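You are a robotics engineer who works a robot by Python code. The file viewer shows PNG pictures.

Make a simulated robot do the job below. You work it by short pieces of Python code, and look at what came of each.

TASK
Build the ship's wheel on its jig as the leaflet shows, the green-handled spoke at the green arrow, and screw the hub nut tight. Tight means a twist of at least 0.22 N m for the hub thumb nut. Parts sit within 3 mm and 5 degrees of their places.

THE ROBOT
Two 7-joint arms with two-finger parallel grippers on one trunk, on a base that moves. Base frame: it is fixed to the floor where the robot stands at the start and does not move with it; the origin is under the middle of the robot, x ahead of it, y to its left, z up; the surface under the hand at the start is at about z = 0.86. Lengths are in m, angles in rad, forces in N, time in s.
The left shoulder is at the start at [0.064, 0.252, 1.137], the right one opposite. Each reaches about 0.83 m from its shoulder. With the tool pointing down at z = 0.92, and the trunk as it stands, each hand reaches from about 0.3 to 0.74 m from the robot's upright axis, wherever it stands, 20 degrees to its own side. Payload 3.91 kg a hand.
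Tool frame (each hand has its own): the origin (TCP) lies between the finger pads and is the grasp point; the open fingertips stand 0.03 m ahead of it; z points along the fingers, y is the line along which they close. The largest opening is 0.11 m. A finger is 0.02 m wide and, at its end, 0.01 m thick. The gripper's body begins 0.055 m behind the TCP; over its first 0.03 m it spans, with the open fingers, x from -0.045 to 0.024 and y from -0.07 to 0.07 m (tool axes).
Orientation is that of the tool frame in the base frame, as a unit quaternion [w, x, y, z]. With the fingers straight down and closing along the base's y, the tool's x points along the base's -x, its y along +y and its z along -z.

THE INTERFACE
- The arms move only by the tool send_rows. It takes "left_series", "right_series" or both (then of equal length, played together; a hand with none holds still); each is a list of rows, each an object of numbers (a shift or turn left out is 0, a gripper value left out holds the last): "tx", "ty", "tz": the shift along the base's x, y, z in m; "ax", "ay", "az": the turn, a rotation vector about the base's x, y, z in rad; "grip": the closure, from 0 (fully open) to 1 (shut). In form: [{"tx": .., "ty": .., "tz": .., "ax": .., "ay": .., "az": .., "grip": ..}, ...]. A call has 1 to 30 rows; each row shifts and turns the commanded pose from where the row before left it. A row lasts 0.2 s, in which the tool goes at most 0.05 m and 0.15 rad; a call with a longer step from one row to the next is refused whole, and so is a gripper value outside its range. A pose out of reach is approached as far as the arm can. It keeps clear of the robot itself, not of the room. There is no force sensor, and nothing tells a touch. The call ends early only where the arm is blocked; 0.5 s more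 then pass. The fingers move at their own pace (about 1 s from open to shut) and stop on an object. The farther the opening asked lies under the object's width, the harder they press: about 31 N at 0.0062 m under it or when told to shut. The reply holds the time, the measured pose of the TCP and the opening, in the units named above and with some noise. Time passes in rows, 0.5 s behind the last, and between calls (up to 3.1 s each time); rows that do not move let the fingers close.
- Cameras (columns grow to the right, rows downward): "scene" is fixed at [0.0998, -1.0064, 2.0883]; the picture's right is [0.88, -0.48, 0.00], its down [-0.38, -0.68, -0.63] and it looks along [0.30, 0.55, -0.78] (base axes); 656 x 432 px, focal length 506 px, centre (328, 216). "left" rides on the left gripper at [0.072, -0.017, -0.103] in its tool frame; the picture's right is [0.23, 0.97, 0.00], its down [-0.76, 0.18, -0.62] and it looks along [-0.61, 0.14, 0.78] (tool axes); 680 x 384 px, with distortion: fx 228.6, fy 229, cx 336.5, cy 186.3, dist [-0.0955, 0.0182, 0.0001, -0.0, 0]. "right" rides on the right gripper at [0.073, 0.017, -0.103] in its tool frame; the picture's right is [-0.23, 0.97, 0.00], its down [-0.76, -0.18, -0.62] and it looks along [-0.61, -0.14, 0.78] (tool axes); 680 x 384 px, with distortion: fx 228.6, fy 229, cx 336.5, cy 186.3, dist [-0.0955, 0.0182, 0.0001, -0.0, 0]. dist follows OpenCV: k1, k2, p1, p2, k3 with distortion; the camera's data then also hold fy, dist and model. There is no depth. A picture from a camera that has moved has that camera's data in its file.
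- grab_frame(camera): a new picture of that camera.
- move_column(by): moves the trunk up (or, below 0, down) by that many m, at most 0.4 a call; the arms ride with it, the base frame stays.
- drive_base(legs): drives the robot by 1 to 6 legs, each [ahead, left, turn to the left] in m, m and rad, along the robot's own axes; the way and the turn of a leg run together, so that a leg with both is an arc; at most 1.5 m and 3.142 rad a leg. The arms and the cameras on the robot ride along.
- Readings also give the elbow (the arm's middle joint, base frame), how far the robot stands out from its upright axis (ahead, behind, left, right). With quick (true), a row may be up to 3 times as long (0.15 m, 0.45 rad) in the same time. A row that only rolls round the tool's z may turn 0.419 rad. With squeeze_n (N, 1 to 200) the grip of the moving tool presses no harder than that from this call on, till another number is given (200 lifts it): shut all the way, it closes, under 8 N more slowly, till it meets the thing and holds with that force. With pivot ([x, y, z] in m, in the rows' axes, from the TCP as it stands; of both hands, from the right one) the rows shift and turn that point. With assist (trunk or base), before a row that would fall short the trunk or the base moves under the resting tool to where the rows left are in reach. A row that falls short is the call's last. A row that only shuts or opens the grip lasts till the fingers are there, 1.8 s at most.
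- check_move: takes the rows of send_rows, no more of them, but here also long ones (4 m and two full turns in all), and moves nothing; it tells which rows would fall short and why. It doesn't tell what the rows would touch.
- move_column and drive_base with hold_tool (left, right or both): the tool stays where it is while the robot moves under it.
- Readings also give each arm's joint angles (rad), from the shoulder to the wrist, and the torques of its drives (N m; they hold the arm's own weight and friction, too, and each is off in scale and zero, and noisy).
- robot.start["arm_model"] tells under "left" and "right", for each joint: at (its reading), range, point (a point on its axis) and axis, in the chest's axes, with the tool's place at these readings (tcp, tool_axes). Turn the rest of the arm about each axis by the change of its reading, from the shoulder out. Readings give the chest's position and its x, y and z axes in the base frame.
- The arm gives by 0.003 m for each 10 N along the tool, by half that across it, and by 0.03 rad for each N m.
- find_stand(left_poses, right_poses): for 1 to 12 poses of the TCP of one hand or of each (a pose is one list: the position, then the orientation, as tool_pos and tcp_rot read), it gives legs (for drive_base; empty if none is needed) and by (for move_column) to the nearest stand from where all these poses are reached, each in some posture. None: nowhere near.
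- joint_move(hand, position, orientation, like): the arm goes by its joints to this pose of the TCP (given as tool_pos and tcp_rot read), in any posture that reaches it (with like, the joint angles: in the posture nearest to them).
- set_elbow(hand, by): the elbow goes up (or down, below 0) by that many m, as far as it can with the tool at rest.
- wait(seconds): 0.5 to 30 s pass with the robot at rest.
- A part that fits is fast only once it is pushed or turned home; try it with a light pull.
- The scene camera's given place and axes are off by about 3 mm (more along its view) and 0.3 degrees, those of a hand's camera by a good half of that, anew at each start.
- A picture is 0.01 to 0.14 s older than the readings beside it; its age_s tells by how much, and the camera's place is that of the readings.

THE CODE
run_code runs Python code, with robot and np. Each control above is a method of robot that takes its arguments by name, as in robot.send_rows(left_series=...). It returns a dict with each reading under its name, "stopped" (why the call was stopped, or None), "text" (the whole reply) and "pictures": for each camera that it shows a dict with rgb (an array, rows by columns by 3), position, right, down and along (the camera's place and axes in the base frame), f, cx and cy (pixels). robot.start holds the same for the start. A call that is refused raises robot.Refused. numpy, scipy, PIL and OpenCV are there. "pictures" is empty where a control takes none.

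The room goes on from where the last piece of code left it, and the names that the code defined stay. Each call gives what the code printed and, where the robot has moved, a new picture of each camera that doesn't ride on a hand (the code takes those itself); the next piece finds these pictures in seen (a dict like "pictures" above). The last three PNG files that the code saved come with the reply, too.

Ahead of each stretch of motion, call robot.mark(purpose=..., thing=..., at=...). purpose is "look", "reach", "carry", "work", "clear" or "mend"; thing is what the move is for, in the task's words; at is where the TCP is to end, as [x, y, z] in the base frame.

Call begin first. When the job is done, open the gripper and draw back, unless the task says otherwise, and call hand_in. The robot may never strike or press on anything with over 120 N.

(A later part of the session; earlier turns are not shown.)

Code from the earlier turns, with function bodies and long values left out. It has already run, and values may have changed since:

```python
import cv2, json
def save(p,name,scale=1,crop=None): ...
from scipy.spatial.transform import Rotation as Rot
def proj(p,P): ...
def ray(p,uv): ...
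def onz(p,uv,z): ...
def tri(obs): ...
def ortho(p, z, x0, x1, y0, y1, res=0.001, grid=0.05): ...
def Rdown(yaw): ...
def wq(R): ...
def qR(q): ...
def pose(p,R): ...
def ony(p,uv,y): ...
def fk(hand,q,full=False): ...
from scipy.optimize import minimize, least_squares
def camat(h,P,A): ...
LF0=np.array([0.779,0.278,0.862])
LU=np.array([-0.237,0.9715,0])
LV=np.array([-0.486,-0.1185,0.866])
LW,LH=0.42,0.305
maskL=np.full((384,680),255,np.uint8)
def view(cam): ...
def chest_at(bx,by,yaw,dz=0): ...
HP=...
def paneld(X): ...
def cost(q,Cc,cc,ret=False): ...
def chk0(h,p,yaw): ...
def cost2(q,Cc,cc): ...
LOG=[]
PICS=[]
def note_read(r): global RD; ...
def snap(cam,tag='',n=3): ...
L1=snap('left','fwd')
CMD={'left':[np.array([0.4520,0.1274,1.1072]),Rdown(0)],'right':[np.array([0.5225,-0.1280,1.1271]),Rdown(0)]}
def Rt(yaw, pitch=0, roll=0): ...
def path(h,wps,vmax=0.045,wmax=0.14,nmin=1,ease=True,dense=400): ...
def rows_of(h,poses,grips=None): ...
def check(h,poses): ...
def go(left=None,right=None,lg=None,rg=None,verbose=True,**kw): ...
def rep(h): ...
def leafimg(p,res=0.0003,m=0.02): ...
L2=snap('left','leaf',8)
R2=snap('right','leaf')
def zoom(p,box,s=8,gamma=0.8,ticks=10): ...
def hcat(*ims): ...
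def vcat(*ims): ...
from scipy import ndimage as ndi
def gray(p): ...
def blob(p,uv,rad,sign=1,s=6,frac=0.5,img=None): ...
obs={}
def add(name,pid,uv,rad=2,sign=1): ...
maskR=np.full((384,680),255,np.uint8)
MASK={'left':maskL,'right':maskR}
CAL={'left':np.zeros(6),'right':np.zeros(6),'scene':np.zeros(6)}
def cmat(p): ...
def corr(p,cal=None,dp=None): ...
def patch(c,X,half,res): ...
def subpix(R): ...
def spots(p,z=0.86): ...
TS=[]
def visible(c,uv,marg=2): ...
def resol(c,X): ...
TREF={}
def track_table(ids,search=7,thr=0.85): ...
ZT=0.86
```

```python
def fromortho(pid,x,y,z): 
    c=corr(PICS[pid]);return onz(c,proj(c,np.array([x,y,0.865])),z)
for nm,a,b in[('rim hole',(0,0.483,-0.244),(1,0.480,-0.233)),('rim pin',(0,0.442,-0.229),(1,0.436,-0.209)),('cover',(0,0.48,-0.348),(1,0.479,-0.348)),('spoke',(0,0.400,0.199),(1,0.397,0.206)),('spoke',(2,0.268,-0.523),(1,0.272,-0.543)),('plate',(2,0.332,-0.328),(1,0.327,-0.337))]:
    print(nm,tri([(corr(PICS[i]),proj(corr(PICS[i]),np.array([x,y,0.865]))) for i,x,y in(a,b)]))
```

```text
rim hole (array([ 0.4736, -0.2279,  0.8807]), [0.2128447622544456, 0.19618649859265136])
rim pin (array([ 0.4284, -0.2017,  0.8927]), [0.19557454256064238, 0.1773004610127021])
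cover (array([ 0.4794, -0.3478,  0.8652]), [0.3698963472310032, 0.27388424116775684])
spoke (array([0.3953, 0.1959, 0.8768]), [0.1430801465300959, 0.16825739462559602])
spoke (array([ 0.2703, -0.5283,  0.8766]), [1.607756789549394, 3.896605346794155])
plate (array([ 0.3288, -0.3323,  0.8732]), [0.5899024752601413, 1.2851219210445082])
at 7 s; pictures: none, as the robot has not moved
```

```python
PT={}   # name -> 3D
KIND={} # name -> (radius m, sign)
def defpt(n,X,rad,sign): PT[n]=np.array(X,float);KIND[n]=(rad,sign)
for k in range(8): defpt('hp%d'%k,tri([(PICS[i],uv) for i,uv in obs['hp%d'%k].items()])[0],0.0027,1)
zr,zp,zc,zs=0.881,0.8925,0.8655,0.877
for n,(pid,pts) in dict(R1=(0,[(0.297,0.278),(0.280,0.231),(0.283,0.179),(0.305,0.130)]),R2=(1,[(0.480,-0.233),(0.436,-0.209),(0.385,-0.203),(0.332,-0.215)]),R3=(1,[(0.507,-0.476),(0.463,-0.463),(0.411,-0.460),(0.359,-0.468)]),R4=(2,[(0.604,-0.467),(0.655,-0.481),(0.704,-0.481),(0.746,-0.465)])).items():
    for j,(x,y) in enumerate(pts):
        hole=j in(0,3);defpt(n+('h' if hole else 'p')+str(j//2),fromortho(pid,x,y,zr if hole else zp),0.0038,-1 if hole else 1)
for n,(pid,pts) in dict(C1=(0,[(0.355,0.633),(0.357,0.490)]),C2=(0,[(0.331,0.043),(0.340,-0.098)]),C3=(0,[(0.48,-0.348),(0.621,-0.351)]),C4=(2,[(0.718,-0.219),(0.746,-0.356)])).items():
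    for j,(x,y) in enumerate(pts): defpt(n+'h%d'%j,fromortho(pid,x,y,zc),0.0038,-1)
for n,(pid,x,y) in dict(S1=(0,0.44,0.439),S2=(0,0.282,0.394),S3=(0,0.400,0.199),S4=(0,0.364,0.107),S6=(2,0.279,-0.523),S7=(2,0.266,-0.562),S8=(2,0.615,-0.538)).items(): defpt(n+'h',fromortho(pid,x,y,zs),0.0035,-1)
JC=np.array([0.613,0.055]);JA=np.radians(4.5)
def pol(r,a,z): return np.array([JC[0]+r*np.cos(JA+np.radians(a)),JC[1]+r*np.sin(JA+np.radians(a)),z])
for k in range(4):
    for j,s in enumerate((-11,11)): defpt('J%d%s'%(k,'ab'[j]),pol(0.1255,22.5+90*k+s,0.8855),0.003,1)
    defpt('Js%d'%k,pol(0.084,22.5+90*k,0.873),0.0035,1)
def pxrad(c,X,r):
    J=np.stack([proj(c,X+np.array([r,0,0]))-proj(c,X),proj(c,X+np.array([0,r,0]))-proj(c,X)]);return np.sqrt(abs(np.linalg.det(J)))
def track_pts(ids,names=None,tol=2.5):
    for i in ids:
        c=corr(PICS[i])
        for n in (names or KIND):
            X=PT[n];uv=proj(c,X)
            if not visible(c,uv,5): continue
            rad=pxrad(c,X,KIND[n][0])
            if rad<0.85: continue
            try: q,r,cn=blob(c,uv,max(rad,1.6),KIND[n][1])
            except Exception as e: continue
            if cn>22 and 0.55*rad<r<1.45*rad+0.5 and np.linalg.norm(q-uv)<tol+0.3*rad: obs.setdefault(n,{})[i]=q
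track_pts([0,1,2,3,5,6,7])
def BA(ids=None,sig=0.2,drop=1.2,verbose=True,calfix=False):
    global ZT
    names=[n for n in obs if len(obs[n])>1 and (ids is None or sum(i in ids for i in obs[n])>1)]
    pids=sorted({i for n in names for i in obs[n] if ids is None or i in ids});cams=['left','right','scene']
    for n in names:
        if n not in PT: PT[n]=onz(corr(PICS[TREF[n]]),obs[n][TREF[n]],ZT)
    ix={n:19+6*len(pids)+3*k for k,n in enumerate(names)}
    x0=np.r_[np.concatenate([CAL[c] for c in cams]),ZT,np.concatenate([PICS[i].get('dp',np.zeros(6)) for i in pids]),np.concatenate([PT[n] for n in names])]
    per={i:[n for n in names if i in obs[n]] for i in pids};UV={i:np.array([obs[n][i] for n in per[i]]) for i in pids};IX={i:np.array([[ix[n]+j for j in range(3)] for n in per[i]]) for i in pids}
    WS={i:np.array([1/(sig*(1.0 if n[0]=='t' else 1.3)) for n in per[i]]) for i in pids}
    tz=np.array([ix[n]+2 for n in names if n[0]=='t'],int)
    def f(x,raw=False):
        out=[]
        for k,i in enumerate(pids):
            p=PICS[i];j=cams.index(p['cam']);c=corr(p,x[6*j:6*j+6],x[19+6*k:25+6*k]);e=proj(c,x[IX[i]])-UV[i]
            if raw: out.append(e);continue
            e=e*WS[i][:,None];s=np.linalg.norm(e,axis=1,keepdims=True);out.append((e/np.sqrt(np.sqrt(1+(s/2)**2))).ravel())
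        if raw: return out
        for k,i in enumerate(pids): out.append(x[19+6*k:25+6*k]/(np.array([5e-4]*3+[1e-3]*3) if PICS[i]['cam']!='scene' else 1e-5))
        out.append(x[:18]/np.array(([0.0015]*3+[0.003]*3)*2+[0.003,0.003,0.005]+[0.005]*3));out.append((x[tz]-x[18])/5e-5)
        return np.concatenate(out)
    x=x0.copy()
    for it in range(8):
        r0=f(x);J=np.zeros((len(r0),len(x)))
        for j in range(19+6*len(pids)): d=np.zeros(len(x));d[j]=1e-6;J[:,j]=(f(x+d)-r0)/1e-6
        owner=np.concatenate([np.repeat([ix[n] for n in per[i]],2) for i in pids]);no=len(owner)
        for a in range(3):
            d=np.zeros(len(x));d[[ix[n]+a for n in names]]=1e-6;dr=(f(x+d)-r0)/1e-6
            J[np.arange(no),owner+a]=dr[:no]
            if a==2 and len(tz): J[len(r0)-len(tz)+np.arange(len(tz)),tz]=dr[-len(tz):]
        H=J.T@J+np.eye(len(x))*1e2;dx=-np.linalg.solve(H,J.T@r0);x=x+dx
        if np.abs(dx).max()<2e-5: break
    sd=np.sqrt(np.diag(np.linalg.inv(H)))
    for j,cm in enumerate(cams): CAL[cm]=x[6*j:6*j+6]
    ZT=x[18]
    for k,i in enumerate(pids): PICS[i]['dp']=x[19+6*k:25+6*k]
    for n in names: PT[n]=x[ix[n]:ix[n]+3]
    bad=[]
    for i,e in zip(pids,f(x,True)):
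        s=np.linalg.norm(e,axis=1)
        if verbose: print(i,PICS[i]['cam'],PICS[i]['tag'],len(s),'med %.2f'%np.median(s),'dp',np.round(PICS[i]['dp']*1000,1))
        for n,v in zip(per[i],s):
            if v>drop: bad.append((n,i,round(v,1)))
    for n,i,v in bad:
        if TREF.get(n)!=i: obs[n].pop(i)
    if verbose:
        for j,cm in enumerate(cams): print(cm,np.round(CAL[cm]*1000,2),'+-',np.round(sd[6*j:6*j+6]*1000,2))
        print('ZT',ZT,sd[18],'dropped',bad)
BA(verbose=False);track_pts([0,1,2,3,5,6,7],tol=1.5);BA(verbose=False);BA()
for n in KIND: print(n,PT[n],sorted(obs.get(n,{})))
```

```text
0 left start 40 med 0.05 dp [-0.3  0.   0.7 -1.  -0.1  0.2]
1 right start 40 med 0.07 dp [ 0.   0.6 -0.1  0.9  0.3  0.6]
2 scene start 41 med 0.04 dp [-0. -0. -0. -0.  0.  0.]
3 left fwd 30 med 0.06 dp [ 0.3  0.  -0.6  0.8  0.2 -0.3]
5 scene fwd 32 med 0.03 dp [ 0.  0.  0.  0. -0. -0.]
6 left leaf 13 med 0.11 dp [ 0.  -0.1 -0.   0.   0.2  0.4]
7 right leaf 30 med 0.07 dp [-0.  -0.5  0.1 -0.9 -0.7 -0.5]
left [ 1.19  0.26 -0.68 -0.69  0.51 -2.97] +- [0.58 0.93 0.91 1.12 1.15 1.26]
right [ 0.56 -0.32 -0.05 -3.21  1.23 -0.62] +- [0.9  0.95 0.93 1.25 1.2  1.31]
scene [ 1.15  1.91  2.31  0.6  -2.57  5.63] +- [2.12 2.19 3.32 1.35 1.23 1.56]
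ZT 0.8599453518173852 0.0013109786251218327 dropped []
hp0 [ 0.6328 -0.1856  0.8803] [1, 3, 7]
hp1 [ 0.6233 -0.1566  0.8796] [1, 3, 6, 7]
hp2 [ 0.5961 -0.1425  0.8799] [1, 3, 6, 7]
hp3 [ 0.567  -0.1517  0.8801] [0, 1, 3, 7]
hp4 [ 0.5528 -0.179   0.8801] [0, 1, 3, 7]
hp5 [ 0.5625 -0.2083  0.8796] [0, 1, 3, 7]
hp6 [ 0.5894 -0.2222  0.8799] [0, 1, 3, 7]
hp7 [ 0.6192 -0.2134  0.8794] [1, 7]
R1h0 [0.2944 0.269  0.8863] [0, 2]
R1p0 [0.2788 0.2223 0.8971] [0, 2]
R1p1 [0.2814 0.1735 0.8982] [0, 2]
R1h1 [0.3032 0.1296 0.8862] [0, 2, 6]
R2h0 [ 0.4722 -0.2242  0.8859] [0, 1, 3, 6, 7]
R2p0 [ 0.4294 -0.2001  0.8956] [0, 1, 7]
R2p1 [ 0.382  -0.1938  0.8965] [0, 1]
R2h1 [ 0.3335 -0.2075  0.8857] [0, 1, 5]
R3h0 [ 0.4993 -0.454   0.8855] [1, 2, 5, 7]
R3p0 [ 0.4547 -0.432   0.8961] [1, 2, 5, 7]
R3p1 [ 0.4075 -0.4294  0.896 ] [1, 2, 5, 7]
R3h1 [ 0.3599 -0.4456  0.8858] [1, 2, 5, 7]
R4h0 [ 0.5936 -0.4721  0.8799] [2, 5]
R4p0 [ 0.6397 -0.4915  0.8917] [2, 5]
R4p1 [ 0.6873 -0.4913  0.8916] [2, 5]
R4h1 [ 0.7341 -0.4711  0.8795] [2, 5]
C1h0 [0.3524 0.6256 0.8711] [0, 3]
C1h1 [0.3544 0.4844 0.872 ] [0, 3]
C2h0 [0.3304 0.0451 0.8718] [0, 2, 5]
C2h1 [ 0.34   -0.0946  0.8717] [0, 1]
C3h0 [ 0.4783 -0.3408  0.8717] [0, 1, 2, 5, 6, 7]
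C3h1 [ 0.6179 -0.3444  0.8718] [0, 2, 3, 5, 6, 7]
C4h0 [ 0.7137 -0.2179  0.8644] [2, 5]
C4h1 [ 0.7421 -0.3553  0.8641] [2, 5]
S1h [0.433  0.4282 0.8783] [0, 3]
S2h [0.2816 0.3841 0.877 ] [0]
S3h [0.3949 0.1969 0.8774] [0, 1, 2, 3]
S4h [0.3608 0.1086 0.8771] [0, 2]
S6h [ 0.2762 -0.5255  0.8775] [1, 2, 5]
S7h [ 0.2617 -0.5621  0.8776] [1, 2, 5]
S8h [ 0.607  -0.5429  0.8774] [1, 2, 5, 7]
J0a [0.7336 0.0896 0.8855] []
J0b [0.7119 0.1323 0.8855] []
Js0 [0.6926 0.088  0.8719] [2, 3, 6]
J1a [0.5784 0.1756 0.8855] []
J1b [0.5357 0.1539 0.8855] []
Js1 [0.5827 0.1349 0.8716] [0, 1, 3, 5, 7]
J2a [0.4924 0.0204 0.8855] []
J2b [ 0.5141 -0.0223  0.8855] []
Js2 [0.5382 0.0169 0.873 ] [5]
J3a [ 0.6476 -0.0656  0.8855] []
J3b [ 0.6903 -0.0439  0.8855] []
Js3 [ 0.6473 -0.0223  0.8713] [1, 2, 6, 7]
at 7 s; pictures: none, as the robot has not moved
```

```python
JC=np.array([0.615,0.0563]);JA=np.radians(-0.2)
for k in range(4):
    for j,s in enumerate((-11,11)): defpt('J%d%s'%(k,'ab'[j]),pol(0.125,22.5+90*k+s,0.8855),0.003,1);obs.pop('J%d%s'%(k,'ab'[j]),None)
    defpt('Js%d'%k,pol(0.084,22.5+90*k,0.8715),0.0035,1);obs.pop('Js%d'%k,None)
PT['C4h0']=onz(corr(PICS[2]),obs['C4h0'][2],0.8718);PT['C4h1']=onz(corr(PICS[2]),obs['C4h1'][2],0.8718)
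for n in('R4h0','R4h1'):PT[n]=onz(corr(PICS[2]),obs[n][2],0.8858)
for n in('R4p0','R4p1'):PT[n]=onz(corr(PICS[2]),obs[n][2],0.896)
track_pts([0,1,2,3,5,6,7],tol=1.5);BA(verbose=False);BA()
for n in KIND:
    if n[0]=='J' or n[:2] in('R4','C4'): d=PT[n][:2]-JC;print(n,PT[n],sorted(obs.get(n,{})),np.hypot(*d).round(4),np.degrees(np.arctan2(d[1],d[0])).round(2))
def ov(pid,X,half,res=0.0002,grid=0.01):
    c=corr(PICS[pid]) if np.isscalar(pid) else pid
    im=ortho(c,X[2],X[0]-half,X[0]+half,X[1]-half,X[1]+half,res,grid=0);im=np.ascontiguousarray((255*(im/255.)**0.75).astype(np.uint8));o=im.copy();n=int(half/grid)
    for k in range(-n,n+1):
        q=int(round((half+k*grid)/res));col=(0,255,255) if k else (0,0,255);cv2.line(o,(q,0),(q,im.shape[0]),col,1);cv2.line(o,(0,q),(im.shape[1],q),col,1)
    return cv2.addWeighted(im,0.75,o,0.25,0)
HC=np.mean([PT['hp%d'%k] for k in range(8)],0);print(HC)
save(vcat(hcat(ov(7,[HC[0],HC[1],0.886],0.065),ov(3,[HC[0],HC[1],0.886],0.065)),hcat(ov(7,[*JC,0.876],0.03,0.0001),ov(3,[*JC,0.876],0.03,0.0001))),'a.png')
save(hcat(ov(1,[0.40,-0.2,0.886],0.11,0.0003),ov(0,[0.34,0.2,0.8775],0.11,0.0003)),'b.png')
```

```text
0 left start 46 med 0.06 dp [-0.3 -0.   0.7 -0.9  0.   0.1]
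1 right start 47 med 0.09 dp [ 0.1  0.6 -0.2  0.9  0.4  0.6]
2 scene start 41 med 0.06 dp [-0. -0. -0. -0.  0.  0.]
3 left fwd 38 med 0.06 dp [ 0.2  0.1 -0.6  0.8  0.1 -0.4]
5 scene fwd 33 med 0.07 dp [ 0.  0.  0.  0. -0. -0.]
6 left leaf 23 med 0.09 dp [ 0.  -0.  -0.   0.   0.2  0.6]
7 right leaf 42 med 0.09 dp [-0.1 -0.5  0.2 -0.9 -0.9 -0.5]
left [ 1.03  0.38 -0.75 -0.43  0.64 -2.8 ] +- [0.54 0.91 0.9  1.05 1.11 1.22]
right [ 0.31 -0.52 -0.22 -3.84  1.41 -0.31] +- [0.87 0.93 0.92 1.18 1.18 1.27]
scene [ 1.31  2.35  2.99  0.84 -2.74  5.91] +- [2.06 2.12 3.23 1.29 1.16 1.47]
ZT 0.8600544220757194 0.0013017995049108327 dropped []
R4h0 [ 0.591  -0.4746  0.8856] [2, 5, 6, 7] 0.5314 -92.58
R4p0 [ 0.6369 -0.4934  0.8966] [2, 5, 6, 7] 0.5502 -87.72
R4p1 [ 0.6844 -0.4935  0.8973] [0, 2, 5, 7] 0.5541 -82.81
R4h1 [ 0.7305 -0.4738  0.8857] [2, 5, 6] 0.5425 -77.71
C4h0 [ 0.7095 -0.2229  0.8717] [1, 2, 3, 5, 6, 7] 0.2947 -71.3
C4h1 [ 0.7377 -0.3594  0.8718] [0, 2, 3, 5, 6] 0.4335 -73.56
J0a [0.7376 0.0808 0.8855] [6] 0.125 11.3
J0b [0.7187 0.1243 0.8856] [3, 6, 7] 0.124 33.26
Js0 [0.6926 0.0879 0.8719] [2, 3, 6] 0.0837 22.17
J1a [0.5906 0.1786 0.8835] [0, 1, 3, 7] 0.1247 101.27
J1b [0.5467 0.161  0.8837] [0, 1, 3, 7] 0.125 123.13
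Js1 [0.5826 0.1348 0.8718] [0, 1, 3, 5, 7] 0.0849 112.41
J2a [0.4924 0.0319 0.8847] [0, 1, 3, 7] 0.125 -168.75
J2b [ 0.5105 -0.0124  0.8848] [1, 3, 6, 7] 0.1251 -146.68
Js2 [0.5363 0.0239 0.8722] [0, 3, 5, 6, 7] 0.0852 -157.62
J3a [ 0.6395 -0.0661  0.8849] [1, 6, 7] 0.1248 -78.7
J3b [ 0.6838 -0.0484  0.8842] [1, 6, 7] 0.1253 -56.71
Js3 [ 0.6473 -0.0224  0.8714] [1, 2, 6, 7] 0.0851 -67.67
[ 0.5929 -0.1826  0.8799]
at 7 s; pictures: a.png, b.png
```

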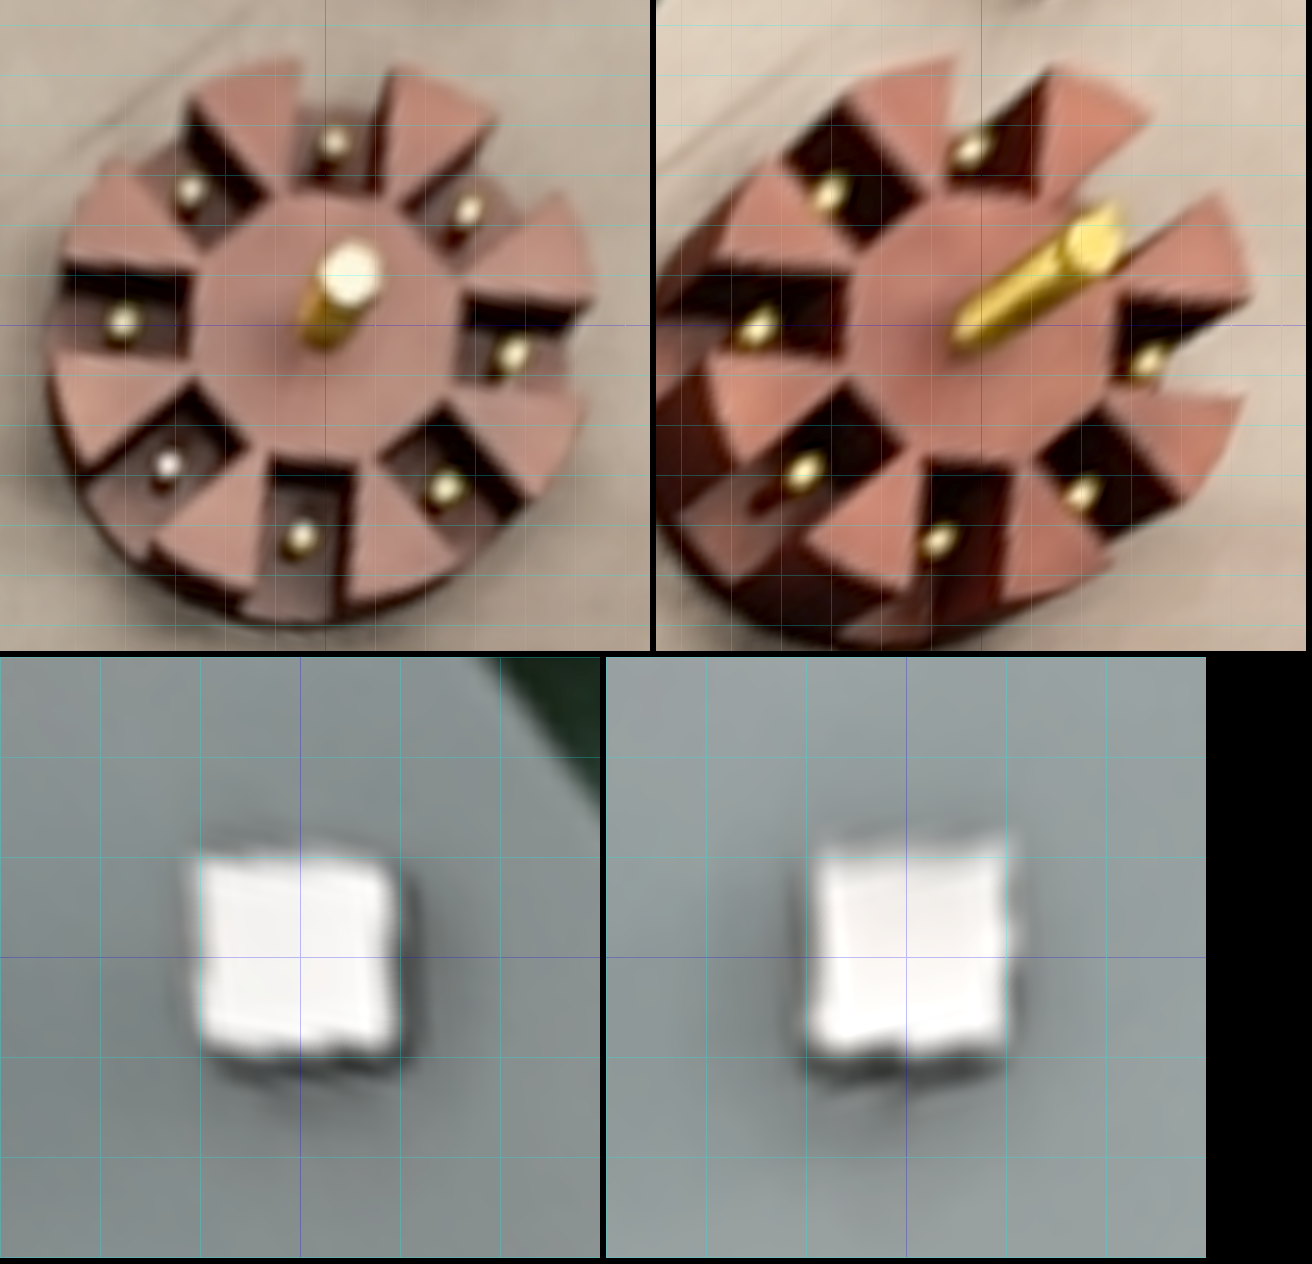

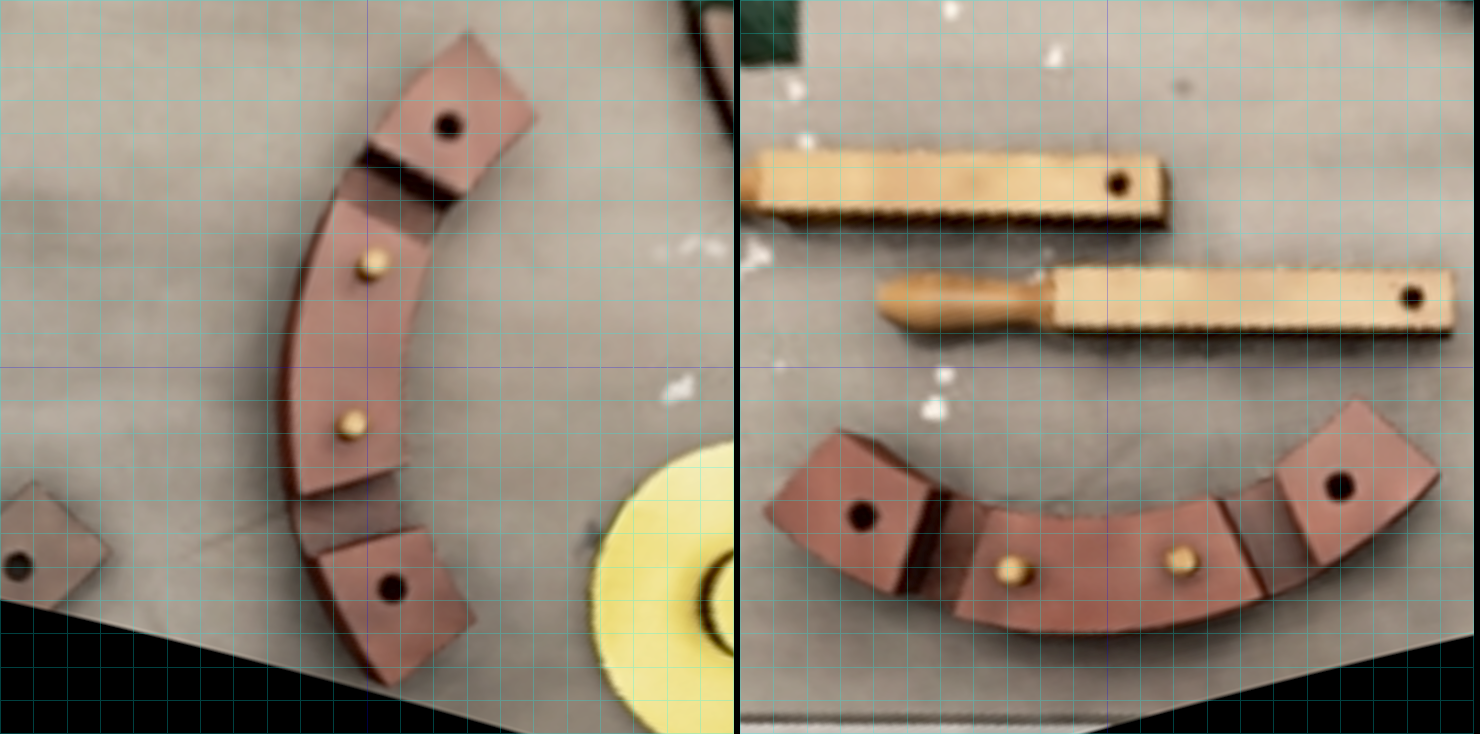

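```python
DIM={'hub':dict(R=0.054,r0=0.027,w=0.0095,h=0.026,fl=0.008),
     'rim':dict(ri=0.108,ro=0.142,a=44.8,w=0.0095,h=0.026,fl=0.008,rh=0.004),
     'cover':dict(ri=0.108,ro=0.142,a=44.8,h=0.012,rh=0.004),
     'spoke':dict(x0=0.028,x1=0.148,w=0.009,h=0.018,rh=0.0035),
     'plate':dict(R=0.05,t=0.004,rb=0.015,h=0.014,rh=0.0065),
     'jig':dict(R=0.16,h=0.010,s=0.0095,hs=0.016)}
def _seg(a,b,n):
    a=np.array(a,float);b=np.array(b,float);t=(np.arange(n)+0.8)/(n+0.6);return a+np.outer(t,b-a),np.tile((b-a)/np.linalg.norm(b-a),(n,1))
def _arc(r,a0,a1,z,n,c=(0,0)):
    t=a0+(a1-a0)*((np.arange(n)+0.8)/(n+0.6) if a1-a0<6.2 else np.arange(n)/n)
    return np.stack([c[0]+r*np.cos(t),c[1]+r*np.sin(t),np.full(n,z)],1),np.stack([-np.sin(t),np.cos(t),0*t],1)
def _rot(e,a):
    M=Rot.from_euler('z',a).as_matrix();return e[0]@M.T,e[1]@M.T
D2R=np.pi/180
def edges(kind,d):
    E=[]
    if kind=='hub':
        xo=np.sqrt(d['R']**2-d['w']**2);b=np.arcsin(d['w']/d['R'])
        for k in range(8):
            for e in(_seg([d['r0'],d['w'],d['h']],[xo,d['w'],d['h']],7),_seg([d['r0'],-d['w'],d['h']],[xo,-d['w'],d['h']],7),_seg([d['r0'],-d['w'],d['h']],[d['r0'],d['w'],d['h']],4),_arc(d['R'],b,np.pi/4-b,d['h'],6)): E.append(_rot(e,k*np.pi/4))
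    if kind in('rim','cover'):
        a=d['a']*D2R;h=d['h']
        for s in(1,-1):
            E.append(_rot(_seg([d['ri'],0,h],[d['ro'],0,h],9),s*a));E.append(_arc(d['rh'],0,2*np.pi,h,12,(0.125*np.cos(34*D2R),s*0.125*np.sin(34*D2R))))
        for r in(d['ri'],d['ro']):
            if kind=='cover': E.append(_arc(r,-a,a,h,60))
            else:
                b=np.arcsin(d['w']/r);m=22.5*D2R
                E+=[_arc(r,-a,-m-b,h,12),_arc(r,-m+b,m-b,h,26),_arc(r,m+b,a,h,12)]
        if kind=='rim':
            for s in(1,-1):
                for t in(1,-1): E.append(_rot(_seg([d['ri'],t*d['w'],h],[d['ro']-0.0005,t*d['w'],h],9),s*22.5*D2R))
    if kind=='spoke':
        h=d['h'];w=d['w']
        E=[_seg([d['x0'],w,h],[d['x1'],w,h],36),_seg([d['x0'],-w,h],[d['x1'],-w,h],36),_seg([d['x0'],-w,h],[d['x0'],w,h],8),_seg([d['x1'],-w,h],[d['x1'],w,h],8),_arc(d['rh'],0,2*np.pi,h,14,(0.04,0))]
    if kind=='plate':
        E=[_arc(d['R'],0,2*np.pi,d['t'],70),_arc(d['rb'],0,2*np.pi,d['h'],36),_arc(d['rh'],0,2*np.pi,d['h'],20)]
    if kind=='jig':
        E=[_arc(d['R'],0,2*np.pi,d['h'],120)]+[_rot(_seg([d['s'],-d['s'],d['hs']],[d['s'],d['s'],d['hs']],6),k*np.pi/2) for k in range(4)]
    return np.concatenate([e[0] for e in E]),np.concatenate([e[1] for e in E])
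def lin(p):
    if 'lin' not in p: p['lin']=((p['rgb']/255.)**2.2).astype(np.float32)
    return p['lin']
BODY={'left':np.full((384,680),255,np.uint8),'right':np.full((384,680),255,np.uint8)}
cv2.fillPoly(BODY['left'],[np.array([(0,384),(0,370),(130,252),(114,230),(150,184),(186,186),(188,195),(497,242),(527,298),(578,384)])],0)
cv2.fillPoly(BODY['right'],[np.array([(60,384),(145,300),(163,258),(174,240),(243,236),(455,202),(520,187),(548,208),(560,256),(680,375),(680,384)])],0)
def setmask(p):
    if p['cam'] not in BODY: return
    a=cv2.GaussianBlur(p['rgb'].astype(np.float32),(0,0),0.8);g=(a[...,1]>a[...,0]*1.18+1)&(a[...,1]>a[...,2]*1.03)&(a[...,1]<150)
    g=cv2.morphologyEx(g.astype(np.uint8),cv2.MORPH_CLOSE,np.ones((5,5),np.uint8));lab,n=ndi.label(g);m=np.zeros_like(g)
    for i in range(1,n+1):
        w=lab==i
        if w.sum()>500: m|=w.astype(np.uint8)
    m=cv2.dilate(m,np.ones((7,7),np.uint8));p['mask']=np.where(m>0,0,BODY[p['cam']]).astype(np.uint8)
def find_edges(c,Pw,Tw,w,minc=0.12):
    uv=proj(c,Pw);t=proj(c,Pw+Tw*1e-4)-uv;t/=np.linalg.norm(t,axis=1,keepdims=True)+1e-12;n=np.stack([-t[:,1],t[:,0]],1)
    s=np.arange(-w-1.5,w+1.501,0.125);prof=0
    for o in(-0.6,0,0.6):
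        q=(uv[:,None]+s[None,:,None]*n[:,None]+o*t[:,None]).astype(np.float32)
        prof=prof+cv2.remap(lin(c),q[...,0],q[...,1],cv2.INTER_CUBIC,borderMode=cv2.BORDER_REPLICATE)/3
    g=np.linalg.norm(ndi.gaussian_filter1d(prof,4,axis=1,order=1),axis=2)*8
    lvl=np.linalg.norm(ndi.gaussian_filter1d(prof,8,axis=1),axis=2)+0.03
    pk=(g[:,1:-1]>=g[:,:-2])&(g[:,1:-1]>g[:,2:])&(np.abs(s[1:-1])<=w)
    sc=np.where(pk,(g/np.sqrt(lvl))[:,1:-1]*np.exp(-0.5*(s[1:-1]/(0.7*w))**2),0);k=np.argmax(sc,1)+1;i=np.arange(len(k))
    den=g[i,k-1]-2*g[i,k]+g[i,k+1];off=s[k]+0.125*0.5*(g[i,k-1]-g[i,k+1])/np.where(np.abs(den)>1e-12,den,-1)
    con=g[i,k]/lvl[i,k];ok=(sc[i,k-1]>0)&(con>minc)&visible(c,uv,3)&visible(c,uv+n*2,1)&visible(c,uv-n*2,1)
    return uv+off[:,None]*n,n,ok,np.minimum(con/0.3,1)
def T4(p,R):
    T=np.eye(4);T[:3,:3]=R.as_matrix() if isinstance(R,Rot) else R;T[:3,3]=p;return T
def Tz(x,y,z,yaw): return T4([x,y,z],Rot.from_euler('z',yaw,degrees=True))
def tp(T,P): return np.asarray(P)@T[:3,:3].T+T[:3,3]
def yawof(T): return np.degrees(np.arctan2(T[1,0],T[0,0]))
def tstr(T): return 'xyz %s yaw %.2f tilt %s'%(np.round(T[:3,3],4),yawof(T),np.round(np.degrees(T[:2,2]),2))
CEN={'hub':[0,0,0.026],'rim':[0.125,0,0.026],'cover':[0.125,0,0.012],'spoke':[0.085,0,0.018],'plate':[0,0,0.01],'jig':[0,0,0.01]}
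def pert(T,x,kind):
    c0=tp(T,CEN[kind]);M=Rot.from_rotvec(x[3:6]).as_matrix();return T4(M@(T[:3,3]-c0)+c0+x[:3],M@T[:3,:3])
def fitpart(kind,T0,cams,sig=(0.01,0.01,1e-4,1e-4,1e-4,0.1),dims=(),ws=(4,2.5,1.5,1.2),sel=None,verbose=True):
    d0=dict(DIM[kind]);x=np.zeros(6+len(dims));sig=np.r_[sig,[0.002 if k!='a' else 1 for k in dims]]
    def mod(x):
        d=dict(d0)
        for k,v in zip(dims,x[6:]): d[k]+=v
        P,Tn=edges(kind,d);T=pert(T0,x,kind);return tp(T,P),Tn@T[:3,:3].T,T,d,P
    for w in ws:
        Pw,Tw,T,d,Pl=mod(x);M=[find_edges(c,Pw,Tw,w) for c in cams]
        if sel is not None: M=[(m[0],m[1],m[2]&sel(Pl),m[3]) for m in M]
        def res(x,raw=False):
            Pw=mod(x)[0];r=[(((proj(c,Pw)-m[0])*m[1]).sum(1))[m[2]] for c,m in zip(cams,M)];r=np.concatenate(r)
            if raw: return r
            wt=np.concatenate([m[3][m[2]] for m in M]);s=0.25*max(w/1.5,1);e=r/s
            return np.r_[np.sign(e)*np.sqrt(np.log1p(e*e))*wt*0.6,x/sig]
        o=least_squares(res,x,x_scale=np.r_[[1e-3]*3,[1e-2]*3,[1e-3 if k!='a' else 0.3 for k in dims]],diff_step=None,max_nfev=30);x=o.x
    Pw,Tw,T,d,_=mod(x);r=res(x,True);sd=np.sqrt(np.diag(np.linalg.inv(o.jac.T@o.jac)))
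    global LASTFIT;LASTFIT=(cams,Pw,M,sd)
    if verbose: print(kind,tstr(T),'n',len(r),'med px %.2f'%np.median(np.abs(r)),'sd',np.round(sd[:6]*1000,2),{k:round(d[k],5) for k in dims} if dims else '')
    return T
def showfit(k=0,s=4,extra=None,box=None):
    cams,Pw,M,_=LASTFIT;c=cams[k];uv=proj(c,Pw);v=visible(c,uv,1)
    if box is None:
        lo=np.maximum(uv[v].min(0)-15,0).astype(int);hi=np.minimum(uv[v].max(0)+15,[679,383]).astype(int);box=(lo[0],lo[1],hi[0],hi[1])
    im=zoom(c,tuple(int(b) for b in box),s,ticks=20)
    for p,ok in zip(uv,M[k][2]):
        if abs(p[0])<2000: cv2.circle(im,(int(round((p[0]-box[0])*s)),int(round((p[1]-box[1])*s))),1,(0,255,0) if ok else (0,0,255),-1)
    if extra is not None:
        for p in proj(c,extra): cv2.circle(im,(int(round((p[0]-box[0])*s)),int(round((p[1]-box[1])*s))),1,(0,255,255),-1)
    return im
for p in PICS: lin(p);setmask(p)
def CC(*ids): return [corr(PICS[i]) for i in ids]
def arcpose(a,b,side,z=0.86):
    a=np.array(a[:2]);b=np.array(b[:2]);m=(a+b)/2;t=(b-a)/np.linalg.norm(b-a);n=np.array([-t[1],t[0]])
    if n@np.array(side)<0:n=-n
    c0=m-n*0.125*np.cos(34*D2R);return Tz(c0[0],c0[1],z,np.degrees(np.arctan2(n[1],n[0])))
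PART={}
PART['hub']=fitpart('hub',Tz(HC[0],HC[1],ZT,-4.6),CC(7,3,1,6),dims=('R','r0','w','h'));im1=showfit(0,6)
for n,side in(('R1',(-1,0)),('R2',(0,1)),('R3',(0,1)),('R4',(0,-1))): PART[n]=arcpose(PT[n+'h0'],PT[n+'h1'],side);print(n,tstr(PART[n]))
for n,side in(('C1',(-1,0)),('C2',(-1,0)),('C3',(0,1)),('C4',(1,0))): PART[n]=arcpose(PT[n+'h0'],PT[n+'h1'],side);print(n,tstr(PART[n]))
fitpart('rim',PART['R2'],CC(0,1,7),dims=('ri','ro','a','w','h','rh'));im2=showfit(1,4)
fitpart('cover',PART['C3'],CC(0,1,7,3),dims=('ri','ro','a','h','rh'))
def spokepose(hole,yaw): return Tz(hole[0]-0.04*np.cos(yaw*D2R),hole[1]-0.04*np.sin(yaw*D2R),ZT,yaw)
PART['S3']=fitpart('spoke',spokepose(PT['S3h'],90),CC(0,3),dims=('x0','x1','w','h','rh'));im3=showfit(0,4)
fitpart('jig',Tz(*JC,ZT,-0.2),CC(0,1,3,6,7),dims=('R','h','s','hs'))
print(tri([(corr(PICS[7]),(311.7,134.6)),(corr(PICS[3]),(120.5,136)),(corr(PICS[1]),(329.6,188.8))]))
save(hcat(im1,im2,im3),'a.png')
```

```text
hub xyz [ 0.5926 -0.1824  0.8601] yaw -4.82 tilt [-0.  0.] n 755 med px 0.11 sd [0.07 0.07 0.1  0.1  0.1  1.23] {'R': np.float64(0.05444), 'r0': np.float64(0.02593), 'w': np.float64(0.00986), 'h': np.float64(0.02597)}
R1 xyz [0.4023 0.2057 0.86  ] yaw -176.42 tilt [ 0. -0.]
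R2 xyz [ 0.3904 -0.3189  0.86  ] yaw 83.11 tilt [0. 0.]
R3 xyz [ 0.4232 -0.5532  0.86  ] yaw 86.53 tilt [0. 0.]
R4 xyz [ 0.6601 -0.3706  0.86  ] yaw -89.65 tilt [ 0. -0.]
C1 xyz [0.457  0.5565 0.86  ] yaw -179.18 tilt [ 0. -0.]
C2 xyz [ 0.4386 -0.0178  0.86  ] yaw -176.08 tilt [ 0. -0.]
C3 xyz [ 0.5454 -0.4463  0.86  ] yaw 88.52 tilt [0. 0.]
C4 xyz [ 0.6221 -0.3121  0.86  ] yaw 11.67 tilt [0. 0.]
rim xyz [ 0.3905 -0.3189  0.86  ] yaw 83.08 tilt [-0.  0.] n 415 med px 0.11 sd [0.06 0.13 0.1  0.1  0.1  0.9 ] {'ri': np.float64(0.10796), 'ro': np.float64(0.14132), 'a': np.float64(44.90203), 'w': np.float64(0.01004), 'h': np.float64(0.02558), 'rh': np.float64(0.00485)}
cover xyz [ 0.5458 -0.447   0.86  ] yaw 88.60 tilt [0. 0.] n 499 med px 0.07 sd [0.13 0.2  0.1  0.1  0.1  1.1 ] {'ri': np.float64(0.10791), 'ro': np.float64(0.14139), 'a': np.float64(44.92854), 'h': np.float64(0.01117), 'rh': np.float64(0.0048)}
spoke xyz [0.3942 0.1568 0.8601] yaw 89.20 tilt [ 0. -0.] n 204 med px 0.08 sd [0.08 0.2  0.1  0.1  0.1  1.5 ] {'x0': np.float64(0.0279), 'x1': np.float64(0.14712), 'w': np.float64(0.00834), 'h': np.float64(0.01767), 'rh': np.float64(0.00404)}
jig xyz [0.6146 0.056  0.8601] yaw 0.24 tilt [-0.  0.] n 428 med px 0.21 sd [ 0.09  0.08  0.1   0.1   0.1  23.76] {'R': np.float64(0.15867), 'h': np.float64(0.01259), 's': np.float64(0.00893), 'hs': np.float64(0.01753)}
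(array([ 0.5929, -0.1826,  0.909 ]), [0.18885613358778855, 0.26614798401371087, 0.08808371367464689])
at 7 s; pictures: a.png
```

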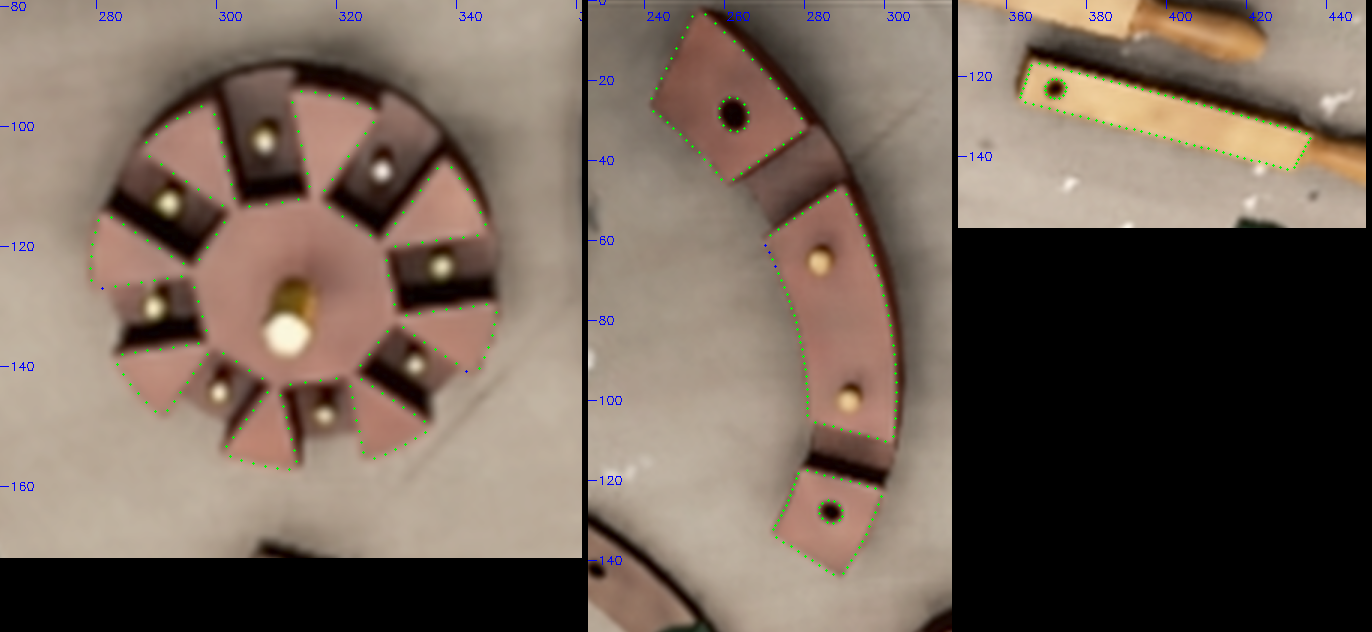

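```python
GAM=1.0
def lin(p):
    q=PICS[p['id']]
    if q.get('gam')!=GAM: q['lin']=((q['rgb']/255.)**GAM).astype(np.float32);q['gam']=GAM
    return q['lin']
for GAM in(1.0,1.5):
    fitpart('hub',PART['hub'],CC(7,3,1,6),dims=('R','r0','w','h'))
    fitpart('rim',PART['R2'],CC(0,1,7),dims=('ri','ro','a','w','h','rh'))
    fitpart('spoke',PART['S3'],CC(0,3),dims=('x0','x1','w','h','rh'))
GAM=1.0
def curyaw(h):
    return YAW[h]
YAW={'left':-170.,'right':0.}
def chain(h,wps,y0=None):
    p0=CMD[h][0];y0=YAW[h] if y0 is None else y0;ps=[];idx=[]
    for p,y in wps:
        p=np.array(p,float);n=max(1,int(np.ceil(abs(y-y0)/100)))
        for k in range(1,n+1): ps.append((p0+(p-p0)*k/n,Rt(y0+(y-y0)*k/n)))
        idx.append(len(ps));p0,y0=p,y
    return str(idx)+' '+check(h,ps)
base=[([0.593,-0.182,0.98],-10),([0.593,-0.182,0.919],-10),([0.593,-0.182,0.97],-10),([0.615,0.056,0.97],-5),([0.615,0.056,0.93],-5),([0.615,0.056,1.0],-5)]
print(chain('right',base))
for y in(0,-180):
    print(y,chain('right',base+[([0.66,-0.495,0.98],y),([0.66,-0.495,0.896],y),([0.66,-0.495,0.98],y),([0.567,-0.059,0.98],y-23),([0.567,-0.059,0.906],y-23),([0.567,-0.059,0.99],y-23)]))
    print(y,chain('right',base+[([0.431,-0.429,0.98],y-3.5),([0.431,-0.429,0.896],y-3.5),([0.431,-0.429,0.98],y-3.5),([0.73,0.008,0.95],y-112.5),([0.73,0.008,0.906],y-112.5)]))
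```

```text
hub xyz [ 0.5926 -0.1824  0.8601] yaw -4.82 tilt [-0.  0.] n 722 med px 0.11 sd [0.08 0.08 0.1  0.1  0.1  1.35] {'R': np.float64(0.05469), 'r0': np.float64(0.02658), 'w': np.float64(0.00931), 'h': np.float64(0.02567)}
rim xyz [ 0.3903 -0.3189  0.86  ] yaw 83.08 tilt [0. 0.] n 366 med px 0.11 sd [0.07 0.14 0.1  0.1  0.1  0.95] {'ri': np.float64(0.10802), 'ro': np.float64(0.14167), 'a': np.float64(44.82755), 'w': np.float64(0.00969), 'h': np.float64(0.02554), 'rh': np.float64(0.00434)}
spoke xyz [0.3941 0.1568 0.8601] yaw 89.22 tilt [-0. -0.] n 192 med px 0.10 sd [0.08 0.21 0.1  0.1  0.1  1.72] {'x0': np.float64(0.02755), 'x1': np.float64(0.1475), 'w': np.float64(0.00864), 'h': np.float64(0.01742), 'rh': np.float64(0.00352)}
hub xyz [ 0.5926 -0.1824  0.8601] yaw -4.83 tilt [-0.  0.] n 748 med px 0.10 sd [0.07 0.07 0.1  0.1  0.1  1.25] {'R': np.float64(0.05455), 'r0': np.float64(0.02623), 'w': np.float64(0.00961), 'h': np.float64(0.02583)}
rim xyz [ 0.3904 -0.319   0.86  ] yaw 83.08 tilt [-0.  0.] n 408 med px 0.12 sd [0.06 0.13 0.1  0.1  0.1  0.9 ] {'ri': np.float64(0.10801), 'ro': np.float64(0.14151), 'a': np.float64(44.86322), 'w': np.float64(0.00987), 'h': np.float64(0.02556), 'rh': np.float64(0.00462)}
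spoke xyz [0.3942 0.1568 0.8601] yaw 89.22 tilt [ 0. -0.] n 203 med px 0.09 sd [0.08 0.2  0.1  0.1  0.1  1.57] {'x0': np.float64(0.02772), 'x1': np.float64(0.14729), 'w': np.float64(0.00849), 'h': np.float64(0.01759), 'rh': np.float64(0.0038)}
[1, 2, 3, 4, 5, 6] every row is in reach
0 [1, 2, 3, 4, 5, 6, 7, 8, 9, 10, 11, 12] every row is in reach
0 [1, 2, 3, 4, 5, 6, 7, 8, 9, 11, 12] every row is in reach
-180 [1, 2, 3, 4, 5, 6, 8, 9, 10, 11, 12, 13] every row is in reach
-180 [1, 2, 3, 4, 5, 6, 8, 9, 10, 12, 13] every row is in reach
at 7 s; pictures: scene
```

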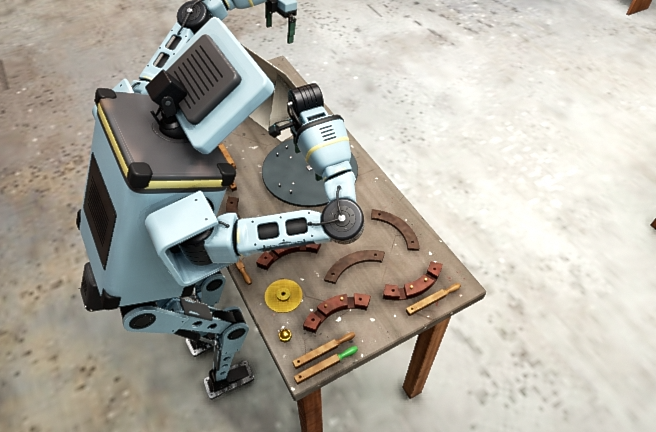

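```python
DIM['hub'].update(R=0.0548,r0=0.0267,w=0.0094,h=0.0258);DIM['rim'].update(ri=0.108,ro=0.1418,a=44.83,w=0.0096,h=0.0257,rh=0.0043)
DIM['cover'].update(ri=0.108,ro=0.1418,a=44.85,h=0.0116,rh=0.0043);DIM['spoke'].update(x0=0.0275,x1=0.1476,w=0.0087,h=0.0175,rh=0.0035)
LF0=LF0-0.003*LU
print(proj(corr(PICS[2]),np.array([LF0,LF0+LH*LV,LF0+LH*LV+LW*LU])))
def gw(w): return float(np.clip(1-w/0.11,0,1))
hub=PART['hub'][:3,3];g=np.array([hub[0],hub[1],0.919])
pr=path('right',[(g+[0,0,0.06],Rt(-9)),(g,Rt(-10))],vmax=0.03)
pl=path('left',[([0.57,0.27,1.195],Rt(-125)),([0.47,0.27,1.17],Rt(-98)),([0.42,0.30,1.08],Rt(-86))])
print(len(pr),len(pl),check('left',pl),check('right',pr),min(paneld(HP@r.as_matrix().T+p).min() for p,r in pl))
robot.mark(purpose='reach',thing='hub',at=g.tolist())
r=go(left=pl,right=pr,rg=gw(0.036));YAW.update(left=-86,right=-10)
Ra=snap('right','hub pre');La=snap('left','park');Sa=snap('scene','hub pre')
save(Ra,'r.png',2);save(La,'l.png',2)
```

```text
[[321.5073 116.6031]
 [284.351   73.0105]
 [208.2173  20.812 ]]
10 13 every row is in reach every row is in reach 0.03957377635437326
{"left joints allow a turn about the tool's z of": [2.618, -3.316], "right joints allow a turn about the tool's z of": [4.712, -1.047]}
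t=9.9 left pos [0.4175 0.3017 1.0793] err mm [-2.5  1.7 -0.7] rot mrad [-1. -1.  4.] open 0.1101 q [2.587, 1.293, -1.651, 2.416, 2.012, -1.754, -0.34] tau [8.54, -5.41, 4.83, -2.13, 0.09, 0.0, -0.12] elb [0.2747, 0.5636, 1.2028] chest [0.1521, 0.002, 1.1482]
t=9.9 right pos [ 0.5916 -0.1821  0.9371] err mm [-1.   0.3 18.1] rot mrad [-36. -17.   4.] open 0.0359 q [1.986, 0.716, -1.552, 1.885, -1.635, 1.595, -1.799] tau [-0.23, 0.22, -4.52, -0.36, 0.43, -1.06, 0.0] elb [0.4438, -0.4465, 1.1278] chest [0.1521, 0.002, 1.1482]
at 10 s; pictures: scene, r.png, l.png
```

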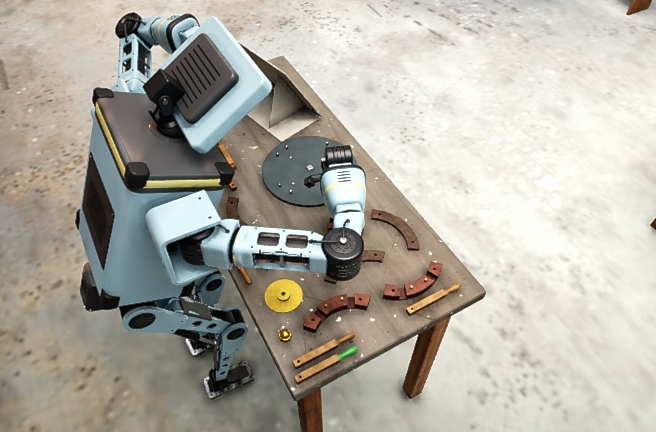

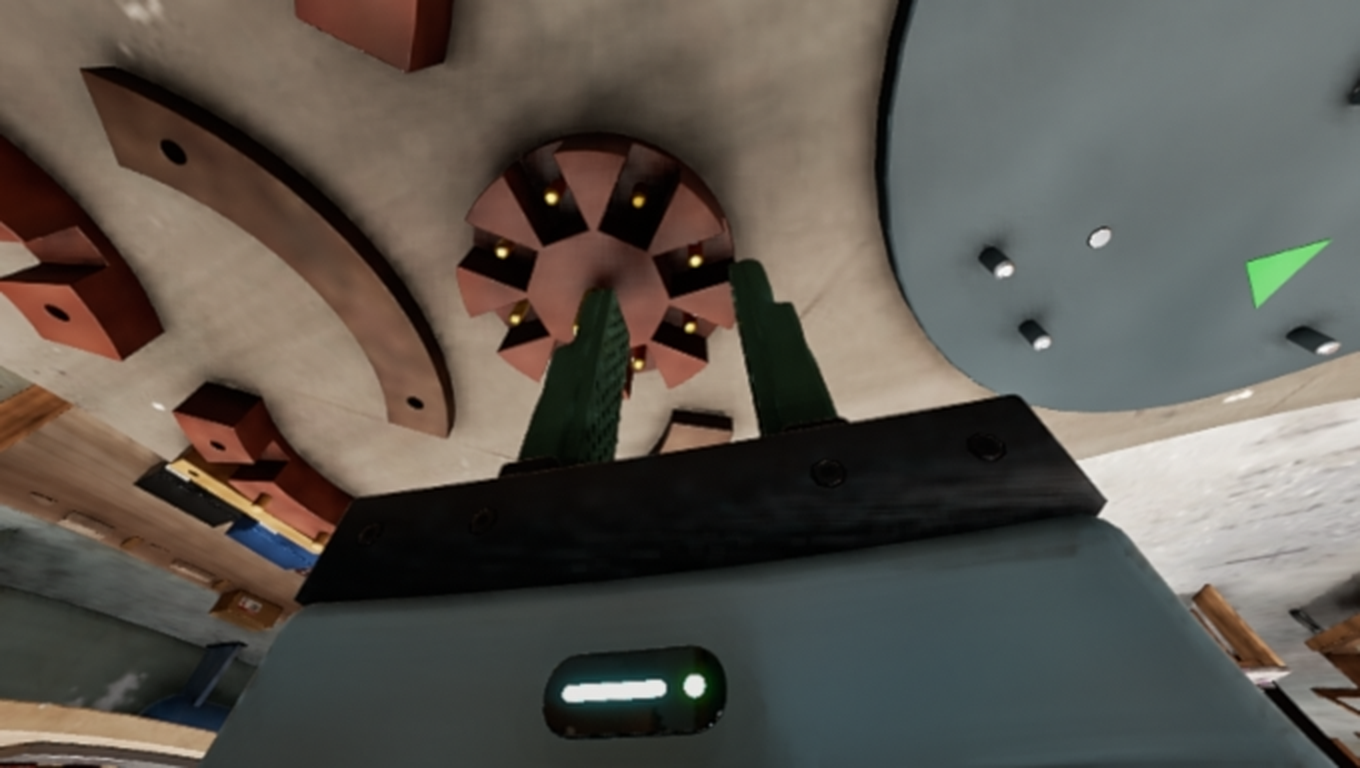

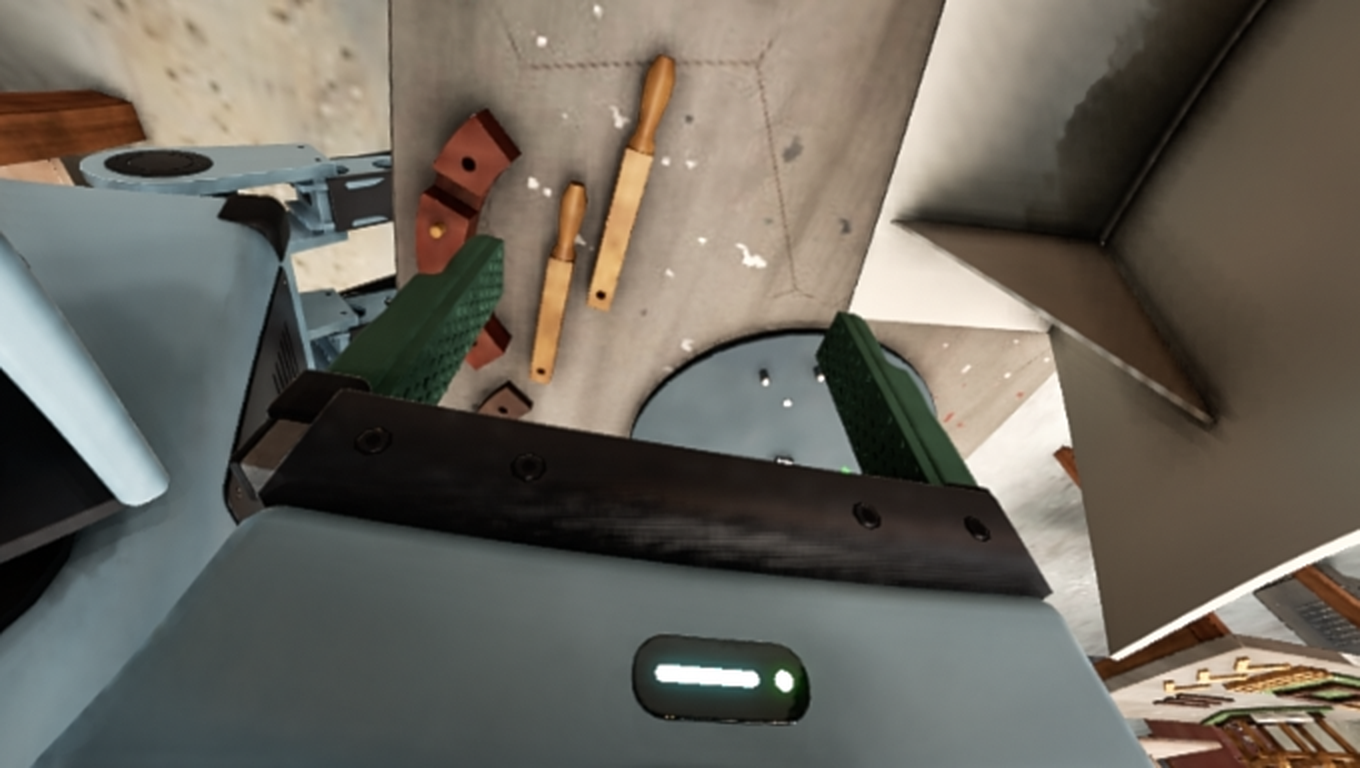

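```python
c_=corr(Ra);print(Ra['position'],Ra['along'])
print('pred hub ctr px',proj(c_,hub+[0,0,0.026]),'seen ->',onz(c_,np.array([298,143.]),0.886))
for n in('J3a','J3b','Js3','C3h0','C3h1','J0a'):print(n,proj(c_,PT[n]))
h0=onz(c_,np.array([298,143.]),0.886)
for a in(-5,-15,-25):
    T=fitpart('hub',Tz(h0[0],h0[1],ZT,a),[c_],ws=(6,4,2.5,1.5))
save(showfit(0,6),'a.png')
print(LOG[-1])
```

```text
[ 0.5224 -0.148   1.0379] [ 0.5882 -0.2702 -0.7622]
pred hub ctr px [335.0686 133.0787] seen -> [ 0.5895 -0.2117  0.886 ]
J3a [501.0229 134.1114]
J3b [519.354  170.6073]
Js3 [547.2964 117.2299]
C3h0 [82.8114 74.3914]
C3h1 [205.0621 200.797 ]
J0a [664.5839 174.0062]
hub xyz [ 0.5943 -0.214   0.86  ] yaw -3.07 tilt [ 0. -0.] n 151 med px 0.26 sd [0.08 0.09 0.1  0.1  0.1  1.55] 
hub xyz [ 0.5896 -0.2126  0.86  ] yaw -18.40 tilt [ 0. -0.] n 70 med px 0.59 sd [0.14 0.13 0.1  0.1  0.1  3.08] 
hub xyz [ 0.5901 -0.212   0.8601] yaw -21.81 tilt [0. 0.] n 71 med px 0.69 sd [0.14 0.12 0.1  0.1  0.1  2.84] 
{'stopped': None, 'clock': 9.9, 'left_tool_pos': [0.4175, 0.3017, 1.0793], 'left_tcp_rot': [0.001, 0.681, 0.733, 0.0], 'left_opening': 0.1101, 'left_joint angles': [2.587, 1.293, -1.651, 2.416, 2.012, -1.754, -0.34], 'left_joint torques': [8.54, -5.41, 4.83, -2.13, 0.09, 0.0, -0.12], 'left_elbow': [0.2747, 0.5636, 1.2028], 'right_tool_pos': [0.5916, -0.1821, 0.9371], 'right_tcp_rot': [0.01, 0.085, 0.996, -0.017], 'right_opening': 0.0359, 'right_joint angles': [1.986, 0.716, -1.552, 1.885, -1.635, 1.595, -1.799], 'right_joint torques': [-0.23, 0.22, -4.52, -0.36, 0.43, -1.06, 0.0], 'right_elbow': [0.4438, -0.4465, 1.1278], "left joints allow a turn about the tool's z of": [2.618, -3.316], "right joints allow a turn about the tool's z of": [4.712, -1.047], 'trunk travel left (down, up)':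 [-0.4, 0.114], 'robot x, y, heading': [0.1119, 0.0053, -0.0], 'stands out': [0.528, 0.292, 0.63, 0.51], 'chest position': [0.1521, 0.002, 1.1482], 'chest axes': [[0.8959, 0.0009, -0.4443], [-0.0014, 1.0, -0.0009], [0.4443, 0.0015, 0.8959]], 'cmd': {'left': (array([0.42, 0.3 , 1.08]), Rotation.from_matrix(array([[-0.0698,  0.9976,  0.    ],
                            [ 0.9976,  0.0698,  0.    ],
                            [ 0.    ,  0.    , -1.    ]]))), 'right': (array([ 0.5926, -0.1824,  0.919 ]), Rotation.from_matrix(array([[-0.9848,  0.1736,  0.    ],
                            [ 0.1736,  0.9848,  0.    ],
                            [ 0.    ,  0.    , -1.    ]])))}}
at 10 s; pictures: a.png
```

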